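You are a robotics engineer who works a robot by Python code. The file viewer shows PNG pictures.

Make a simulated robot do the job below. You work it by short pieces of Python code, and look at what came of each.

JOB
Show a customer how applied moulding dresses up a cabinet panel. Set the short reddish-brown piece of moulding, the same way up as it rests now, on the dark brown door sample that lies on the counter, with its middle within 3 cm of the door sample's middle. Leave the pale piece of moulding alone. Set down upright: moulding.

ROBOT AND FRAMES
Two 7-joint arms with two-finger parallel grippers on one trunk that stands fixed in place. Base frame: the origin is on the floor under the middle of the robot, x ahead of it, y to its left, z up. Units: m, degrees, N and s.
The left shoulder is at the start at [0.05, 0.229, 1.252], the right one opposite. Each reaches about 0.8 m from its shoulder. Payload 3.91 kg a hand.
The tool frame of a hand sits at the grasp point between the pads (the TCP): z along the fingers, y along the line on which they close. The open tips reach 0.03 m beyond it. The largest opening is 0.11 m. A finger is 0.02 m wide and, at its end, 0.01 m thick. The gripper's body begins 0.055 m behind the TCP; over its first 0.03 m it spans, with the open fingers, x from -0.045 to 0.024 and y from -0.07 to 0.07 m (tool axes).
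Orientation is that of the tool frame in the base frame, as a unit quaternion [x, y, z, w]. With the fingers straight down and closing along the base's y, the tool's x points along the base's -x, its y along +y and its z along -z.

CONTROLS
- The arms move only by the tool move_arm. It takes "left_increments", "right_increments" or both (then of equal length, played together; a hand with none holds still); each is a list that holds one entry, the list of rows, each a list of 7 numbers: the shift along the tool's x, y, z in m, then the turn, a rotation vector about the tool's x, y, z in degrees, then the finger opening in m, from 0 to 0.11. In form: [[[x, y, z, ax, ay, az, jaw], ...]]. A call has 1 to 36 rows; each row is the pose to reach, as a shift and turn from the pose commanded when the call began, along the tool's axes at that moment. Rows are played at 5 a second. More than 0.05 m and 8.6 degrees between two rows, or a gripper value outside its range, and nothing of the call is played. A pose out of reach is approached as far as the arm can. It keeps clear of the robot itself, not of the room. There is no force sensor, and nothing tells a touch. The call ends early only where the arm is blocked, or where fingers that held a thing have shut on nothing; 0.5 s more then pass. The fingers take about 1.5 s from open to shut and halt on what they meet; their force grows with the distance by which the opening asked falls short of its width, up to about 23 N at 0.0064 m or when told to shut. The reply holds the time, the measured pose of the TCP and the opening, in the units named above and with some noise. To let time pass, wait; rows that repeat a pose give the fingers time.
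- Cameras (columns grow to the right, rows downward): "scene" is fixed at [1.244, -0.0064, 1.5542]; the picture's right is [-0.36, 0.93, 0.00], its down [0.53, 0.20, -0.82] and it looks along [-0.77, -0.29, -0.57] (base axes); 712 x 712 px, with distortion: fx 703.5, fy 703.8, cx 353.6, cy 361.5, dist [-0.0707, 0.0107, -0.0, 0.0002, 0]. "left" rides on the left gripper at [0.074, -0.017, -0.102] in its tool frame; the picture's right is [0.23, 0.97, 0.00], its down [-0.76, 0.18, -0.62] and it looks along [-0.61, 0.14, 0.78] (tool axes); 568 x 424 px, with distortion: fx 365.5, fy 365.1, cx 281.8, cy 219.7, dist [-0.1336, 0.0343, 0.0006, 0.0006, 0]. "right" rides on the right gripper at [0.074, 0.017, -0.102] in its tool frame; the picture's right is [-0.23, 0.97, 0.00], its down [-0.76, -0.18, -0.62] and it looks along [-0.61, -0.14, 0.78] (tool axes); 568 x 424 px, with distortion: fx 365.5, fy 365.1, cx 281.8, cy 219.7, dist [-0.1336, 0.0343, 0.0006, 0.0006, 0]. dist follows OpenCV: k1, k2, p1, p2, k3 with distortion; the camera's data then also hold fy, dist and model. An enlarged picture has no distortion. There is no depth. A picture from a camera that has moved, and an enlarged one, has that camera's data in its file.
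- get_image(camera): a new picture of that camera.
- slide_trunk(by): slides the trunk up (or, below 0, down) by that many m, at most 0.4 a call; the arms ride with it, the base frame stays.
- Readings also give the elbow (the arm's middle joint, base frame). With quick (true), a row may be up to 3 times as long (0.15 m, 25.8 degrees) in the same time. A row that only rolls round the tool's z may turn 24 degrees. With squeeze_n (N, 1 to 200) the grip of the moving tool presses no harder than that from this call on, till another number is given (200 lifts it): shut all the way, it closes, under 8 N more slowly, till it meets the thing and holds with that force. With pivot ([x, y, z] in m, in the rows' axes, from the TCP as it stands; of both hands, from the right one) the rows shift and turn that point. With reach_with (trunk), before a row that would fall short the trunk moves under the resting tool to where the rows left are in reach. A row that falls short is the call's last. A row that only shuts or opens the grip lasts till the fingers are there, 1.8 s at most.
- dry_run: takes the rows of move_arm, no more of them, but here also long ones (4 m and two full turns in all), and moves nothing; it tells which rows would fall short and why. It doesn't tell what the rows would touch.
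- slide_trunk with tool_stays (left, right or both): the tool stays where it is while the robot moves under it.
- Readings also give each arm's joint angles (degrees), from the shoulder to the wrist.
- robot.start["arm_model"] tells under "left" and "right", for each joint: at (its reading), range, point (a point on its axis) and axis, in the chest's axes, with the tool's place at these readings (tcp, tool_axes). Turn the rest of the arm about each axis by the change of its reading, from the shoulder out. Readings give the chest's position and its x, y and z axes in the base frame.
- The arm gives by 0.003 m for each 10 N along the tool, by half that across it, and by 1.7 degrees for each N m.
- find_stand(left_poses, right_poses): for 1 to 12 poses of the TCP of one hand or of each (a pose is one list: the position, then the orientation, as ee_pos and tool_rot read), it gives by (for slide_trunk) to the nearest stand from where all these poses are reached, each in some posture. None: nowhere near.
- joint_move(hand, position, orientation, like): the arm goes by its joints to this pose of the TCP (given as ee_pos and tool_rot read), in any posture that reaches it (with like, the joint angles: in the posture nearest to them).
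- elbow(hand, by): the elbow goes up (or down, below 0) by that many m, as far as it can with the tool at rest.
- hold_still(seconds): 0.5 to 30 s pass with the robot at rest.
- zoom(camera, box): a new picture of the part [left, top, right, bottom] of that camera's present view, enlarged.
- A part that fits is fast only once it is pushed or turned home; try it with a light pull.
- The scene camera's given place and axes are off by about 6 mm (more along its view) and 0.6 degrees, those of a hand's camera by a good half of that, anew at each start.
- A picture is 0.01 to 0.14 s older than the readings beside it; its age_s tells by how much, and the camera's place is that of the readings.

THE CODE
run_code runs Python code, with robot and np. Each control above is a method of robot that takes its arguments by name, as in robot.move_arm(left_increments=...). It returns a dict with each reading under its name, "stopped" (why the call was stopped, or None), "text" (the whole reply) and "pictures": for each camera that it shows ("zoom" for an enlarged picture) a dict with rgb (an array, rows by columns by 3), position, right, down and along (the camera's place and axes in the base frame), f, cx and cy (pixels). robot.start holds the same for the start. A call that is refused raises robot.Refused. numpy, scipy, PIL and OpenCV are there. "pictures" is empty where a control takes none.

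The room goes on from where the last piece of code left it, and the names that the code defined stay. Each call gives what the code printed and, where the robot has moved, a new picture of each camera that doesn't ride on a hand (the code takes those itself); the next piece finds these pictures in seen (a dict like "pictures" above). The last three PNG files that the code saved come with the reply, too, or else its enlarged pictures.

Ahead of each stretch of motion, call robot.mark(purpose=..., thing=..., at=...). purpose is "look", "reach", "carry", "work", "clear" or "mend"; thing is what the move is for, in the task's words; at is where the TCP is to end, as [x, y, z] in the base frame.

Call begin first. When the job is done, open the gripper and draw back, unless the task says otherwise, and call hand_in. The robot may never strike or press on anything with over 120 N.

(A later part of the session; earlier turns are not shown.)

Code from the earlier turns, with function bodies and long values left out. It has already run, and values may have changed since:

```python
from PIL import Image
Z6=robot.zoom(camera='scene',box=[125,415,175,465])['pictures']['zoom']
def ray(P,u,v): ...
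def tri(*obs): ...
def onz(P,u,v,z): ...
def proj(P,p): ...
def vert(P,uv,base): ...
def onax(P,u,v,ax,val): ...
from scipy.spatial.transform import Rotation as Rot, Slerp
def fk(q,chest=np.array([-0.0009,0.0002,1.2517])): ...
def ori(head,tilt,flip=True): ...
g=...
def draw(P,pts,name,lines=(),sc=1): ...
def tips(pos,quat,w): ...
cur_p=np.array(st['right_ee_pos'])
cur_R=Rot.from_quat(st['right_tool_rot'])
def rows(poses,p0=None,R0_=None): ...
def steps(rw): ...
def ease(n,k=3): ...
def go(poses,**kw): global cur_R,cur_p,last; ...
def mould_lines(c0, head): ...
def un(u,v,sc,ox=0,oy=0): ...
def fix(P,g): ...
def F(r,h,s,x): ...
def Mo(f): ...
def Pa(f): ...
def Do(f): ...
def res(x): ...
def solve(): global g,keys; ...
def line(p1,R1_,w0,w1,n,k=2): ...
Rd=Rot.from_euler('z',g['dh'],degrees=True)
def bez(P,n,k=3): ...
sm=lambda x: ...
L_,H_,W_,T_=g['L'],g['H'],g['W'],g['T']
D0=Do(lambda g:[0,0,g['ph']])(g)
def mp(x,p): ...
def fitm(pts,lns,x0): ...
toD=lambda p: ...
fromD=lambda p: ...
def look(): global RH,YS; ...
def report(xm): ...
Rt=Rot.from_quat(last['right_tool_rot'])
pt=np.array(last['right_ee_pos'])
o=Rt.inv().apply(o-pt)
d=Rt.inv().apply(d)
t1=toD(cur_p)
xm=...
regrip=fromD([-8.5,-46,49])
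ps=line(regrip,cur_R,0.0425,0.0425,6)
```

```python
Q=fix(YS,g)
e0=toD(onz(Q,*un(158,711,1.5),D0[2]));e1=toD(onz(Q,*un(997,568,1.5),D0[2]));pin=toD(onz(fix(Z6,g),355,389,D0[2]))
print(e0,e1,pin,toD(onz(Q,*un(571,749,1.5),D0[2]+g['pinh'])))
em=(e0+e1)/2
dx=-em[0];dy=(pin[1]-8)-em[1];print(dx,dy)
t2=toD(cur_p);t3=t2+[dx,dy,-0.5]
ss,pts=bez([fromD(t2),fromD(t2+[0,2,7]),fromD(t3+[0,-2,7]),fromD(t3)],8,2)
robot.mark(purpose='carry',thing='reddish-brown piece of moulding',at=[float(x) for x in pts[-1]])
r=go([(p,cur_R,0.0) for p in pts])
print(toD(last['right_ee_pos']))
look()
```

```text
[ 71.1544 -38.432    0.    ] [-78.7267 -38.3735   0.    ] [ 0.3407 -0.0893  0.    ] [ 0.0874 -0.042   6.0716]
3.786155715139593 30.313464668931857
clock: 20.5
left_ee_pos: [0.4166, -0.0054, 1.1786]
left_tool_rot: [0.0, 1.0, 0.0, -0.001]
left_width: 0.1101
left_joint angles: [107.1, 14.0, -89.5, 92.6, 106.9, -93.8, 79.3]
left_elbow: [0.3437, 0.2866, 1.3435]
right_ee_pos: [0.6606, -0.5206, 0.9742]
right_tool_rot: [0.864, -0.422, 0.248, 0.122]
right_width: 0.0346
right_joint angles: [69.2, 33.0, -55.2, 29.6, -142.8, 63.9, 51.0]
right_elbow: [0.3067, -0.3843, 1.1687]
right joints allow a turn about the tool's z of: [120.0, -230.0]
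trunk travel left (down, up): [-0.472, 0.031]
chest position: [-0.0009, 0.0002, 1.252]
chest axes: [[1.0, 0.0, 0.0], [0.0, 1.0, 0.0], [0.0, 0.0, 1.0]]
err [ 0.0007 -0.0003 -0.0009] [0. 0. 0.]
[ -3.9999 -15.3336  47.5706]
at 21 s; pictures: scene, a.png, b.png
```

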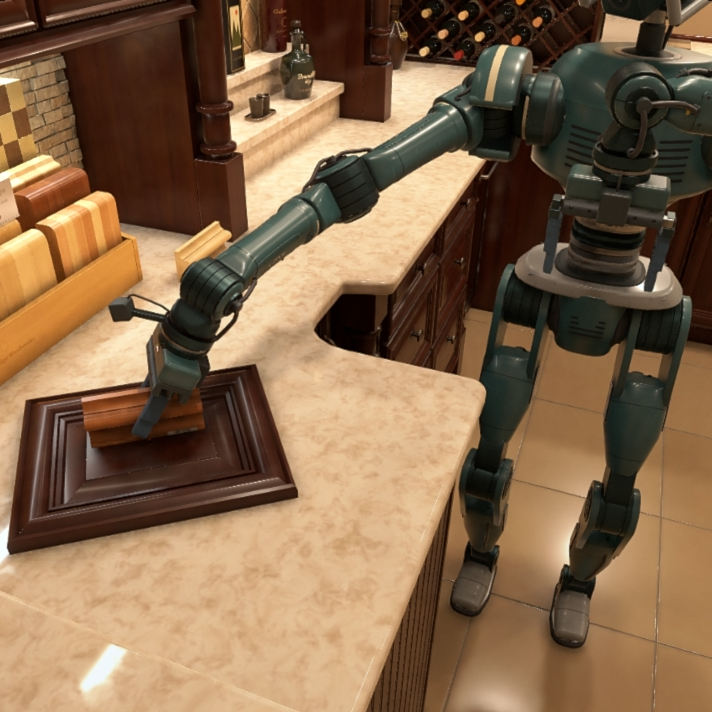

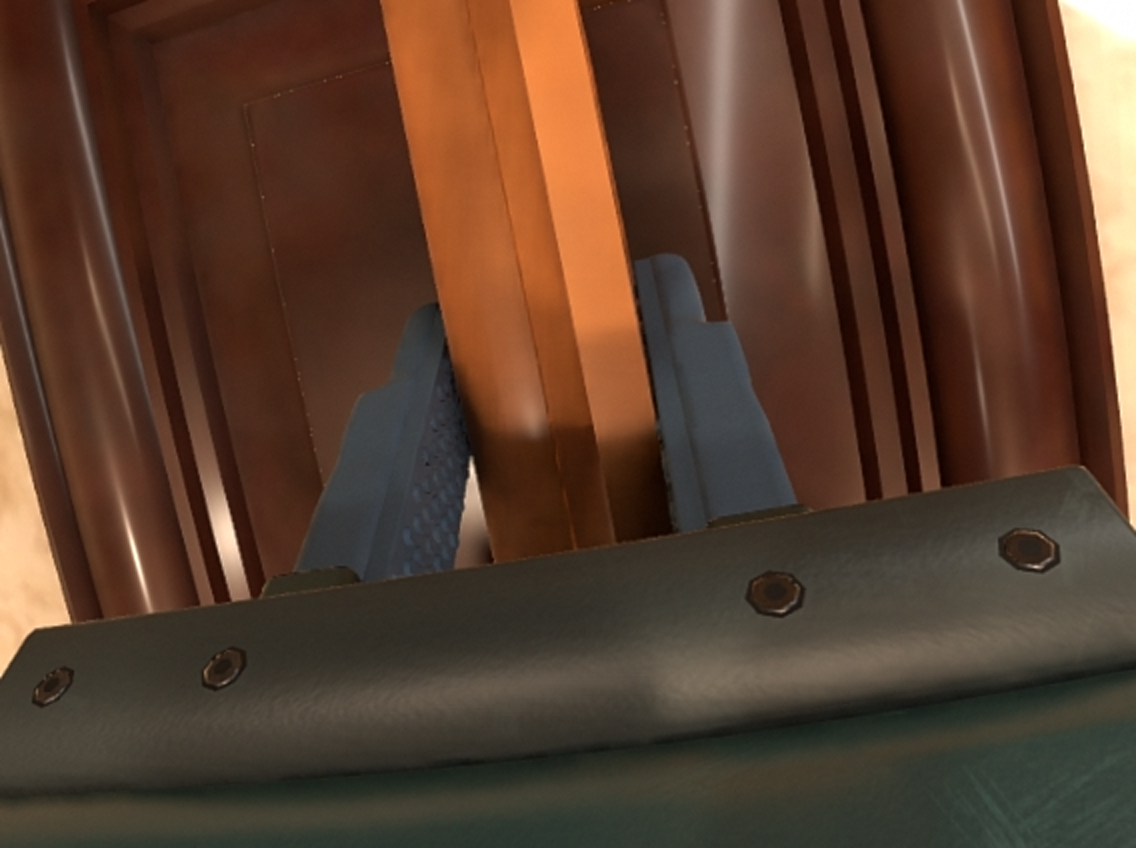

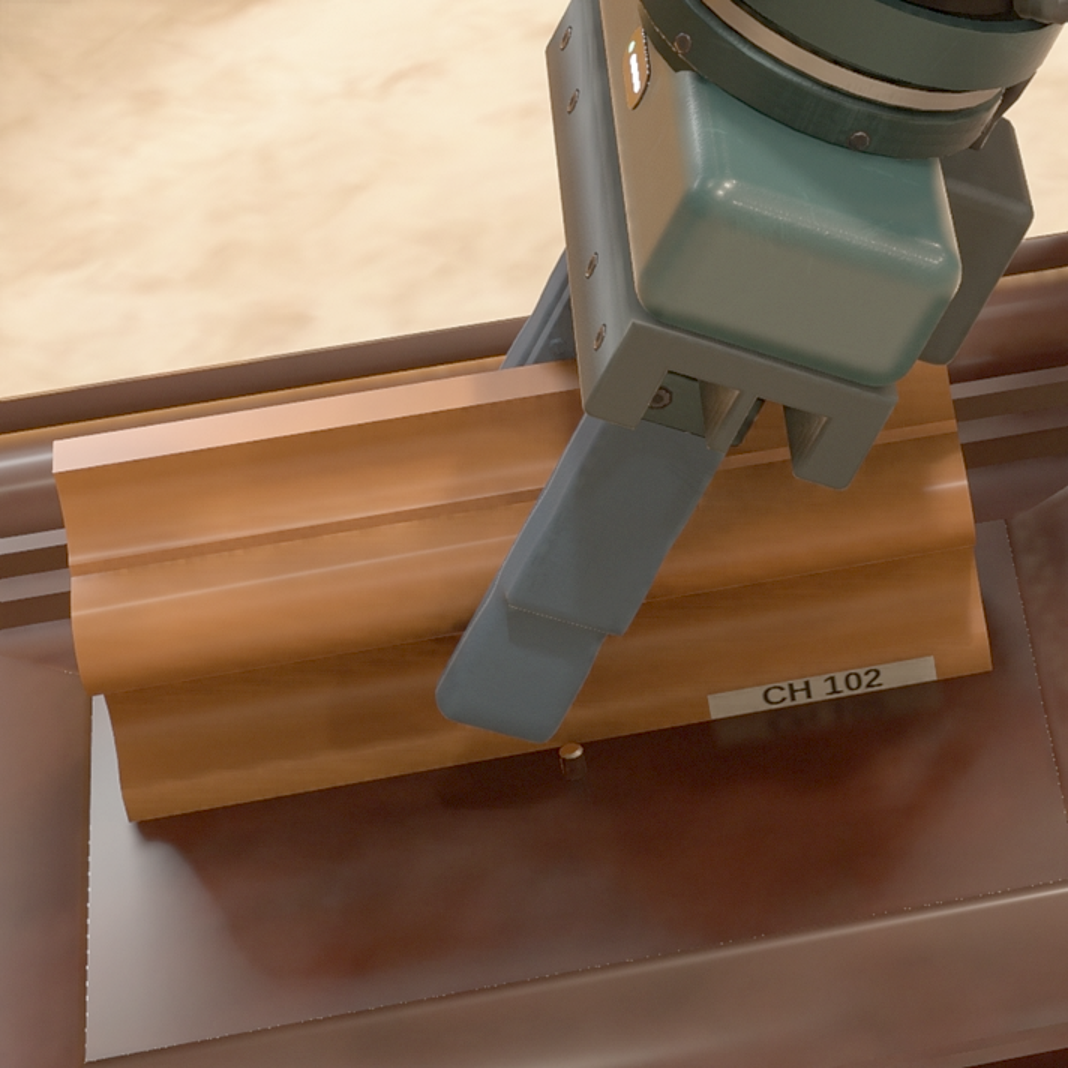

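```python
out=cur_p+Rd.apply([-0.09,0,0.14])
ret=line(out,cur_R,0.07,0.07,9)
d=robot.dry_run(right_increments=[rows(ret)]);print(d['text'])
if d['text'].startswith('every row'):
    robot.mark(purpose='clear',thing='reddish-brown piece of moulding',at=[float(x) for x in out])
    r=go([(cur_p,cur_R,0.07)]+ret)
    look()
    Zf=robot.zoom(camera='scene',box=[105,205,245,345])['pictures']['zoom']
    Image.fromarray(Zf['rgb']).save('c.png')
```

```text
every row is in reach
clock: 23.4
left_ee_pos: [0.4166, -0.0055, 1.1786]
left_tool_rot: [0.0, 1.0, 0.0, -0.001]
left_width: 0.1101
left_joint angles: [107.1, 14.0, -89.5, 92.6, 106.9, -93.8, 79.3]
left_elbow: [0.3437, 0.2866, 1.3435]
right_ee_pos: [0.6049, -0.4505, 1.1151]
right_tool_rot: [0.863, -0.422, 0.248, 0.122]
right_width: 0.0696
right_joint angles: [71.2, 47.3, -53.1, 73.3, -139.8, 95.2, 64.8]
right_elbow: [0.2656, -0.4458, 1.1947]
right joints allow a turn about the tool's z of: [120.0, -250.0]
trunk travel left (down, up): [-0.472, 0.031]
chest position: [-0.0009, 0.0002, 1.252]
chest axes: [[1.0, 0.0, 0.0], [0.0, 1.0, 0.0], [0.0, 0.0, 1.0]]
err [ 0.0004 -0.0012 -0.    ] [-0.014  -0.0284 -0.0484]
at 23 s; pictures: scene, a.png, b.png, c.png
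```

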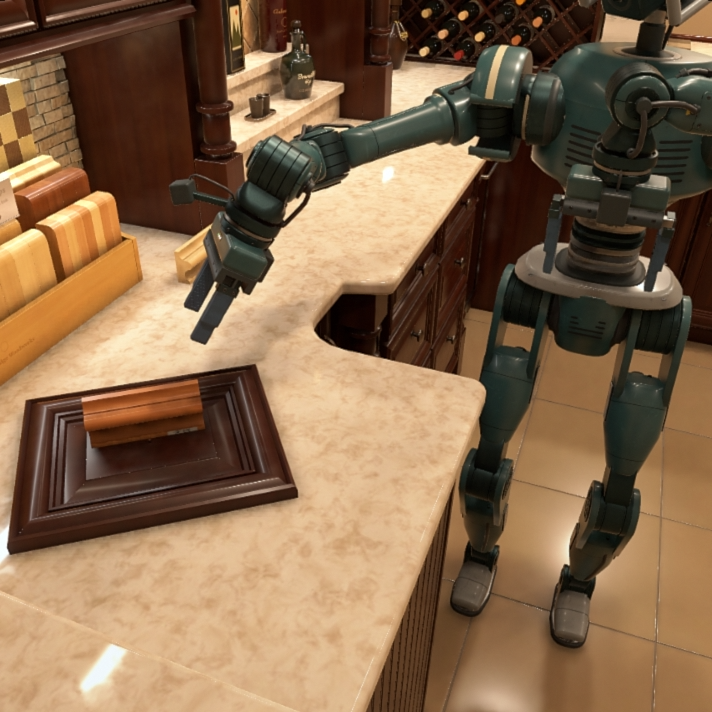

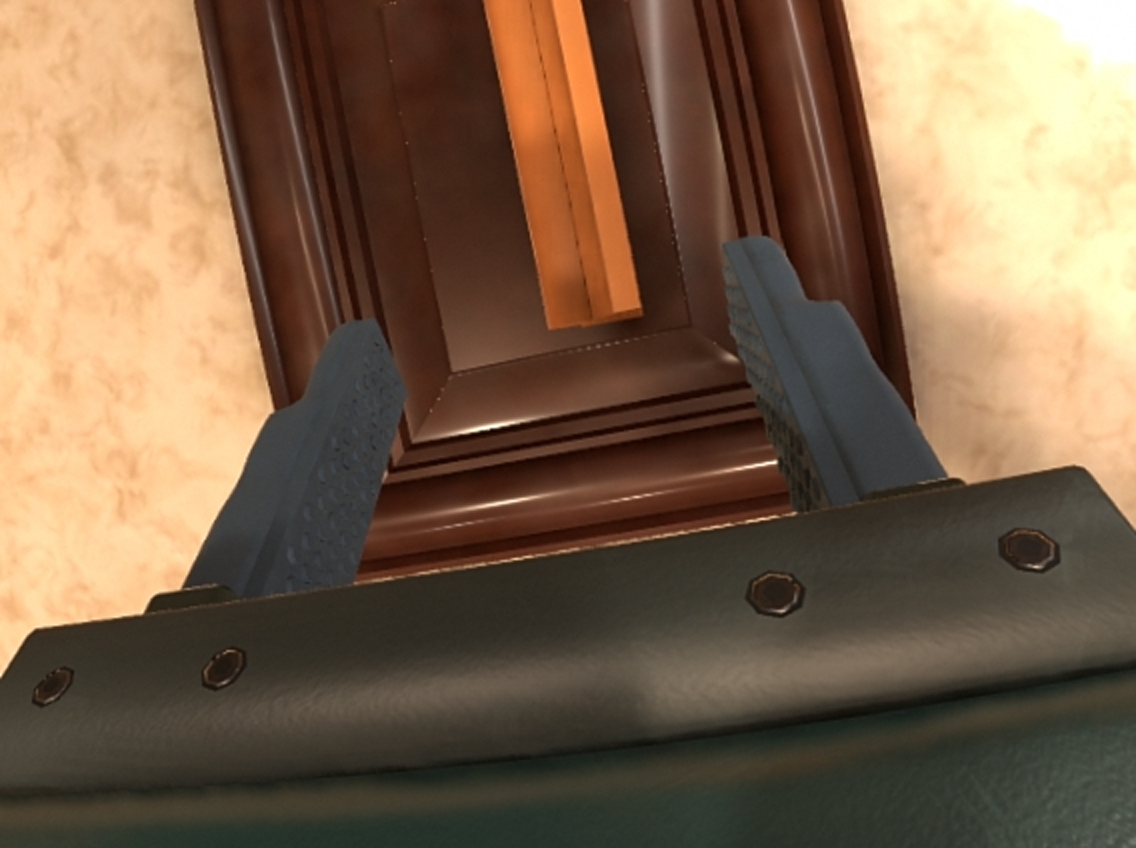

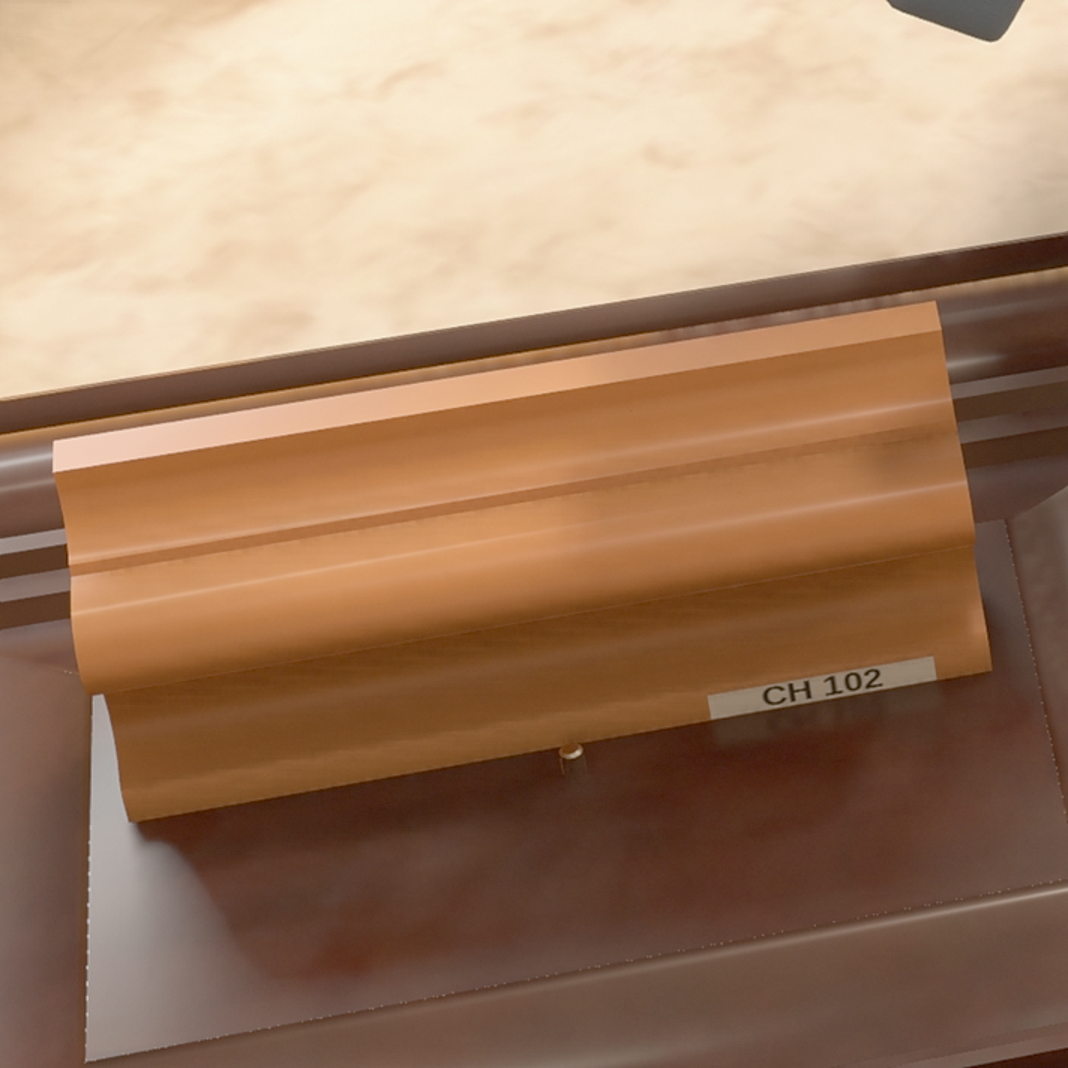

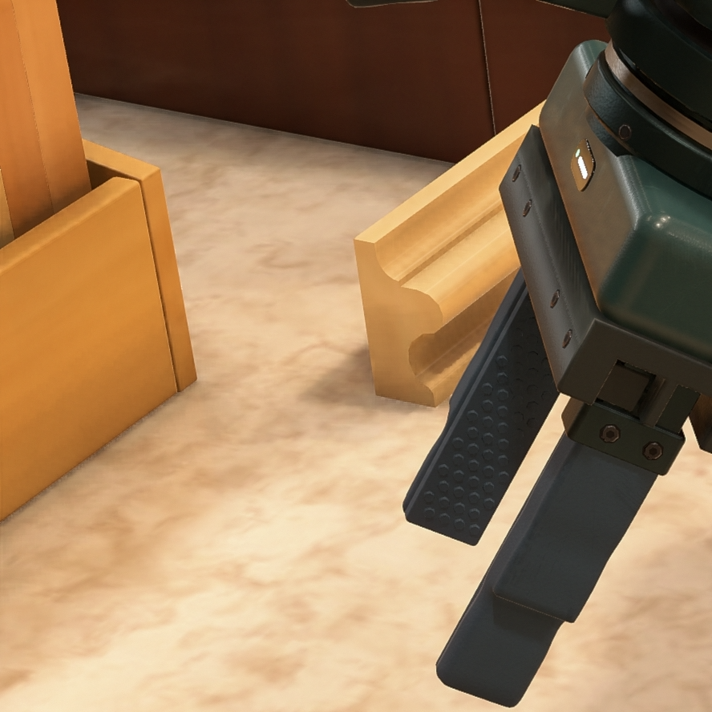

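```python
xm=fitm([(YS,un(53,441,1.5),[0,0,H_]),(YS,un(53,472,1.5),[0,T_,H_]),(YS,un(936,300,1.5),[-L_,0,H_]),(YS,un(941,329,1.5),[-L_,T_,H_]),(YS,un(130,822,1.5),[0,W_,0]),(YS,un(991,670,1.5),[-L_,W_,0]),(RH,un(640,308,2),[-L_,0,H_]),(RH,un(613,313,2),[-L_,T_,H_])],[],[.075,-.03,.0,0,0,0])
m=toD(mp(xm,[-L_/2,.0173,H_/2]));print('middle mm',m,np.hypot(*m[:2]))
```

```text
[ 0.0753 -0.0334  0.0005  0.8629  0.6389 -0.7027] [-0.1  0.   0.1  0.1  0.  -0.1  0.2  0.3 -0.5  0.3  0.1 -0.4  0.1 -0.
 -0.  -0.1 -0.1  0.1 -0.5 -0.3 -0.  -0.4 -0.4 -0. ]
middle mm [  1.0109 -15.7162  33.941 ] 15.748670518144284
at 23 s; pictures: none, as the robot has not moved
```

Request:
hand_in()

```text
Handed in.
```

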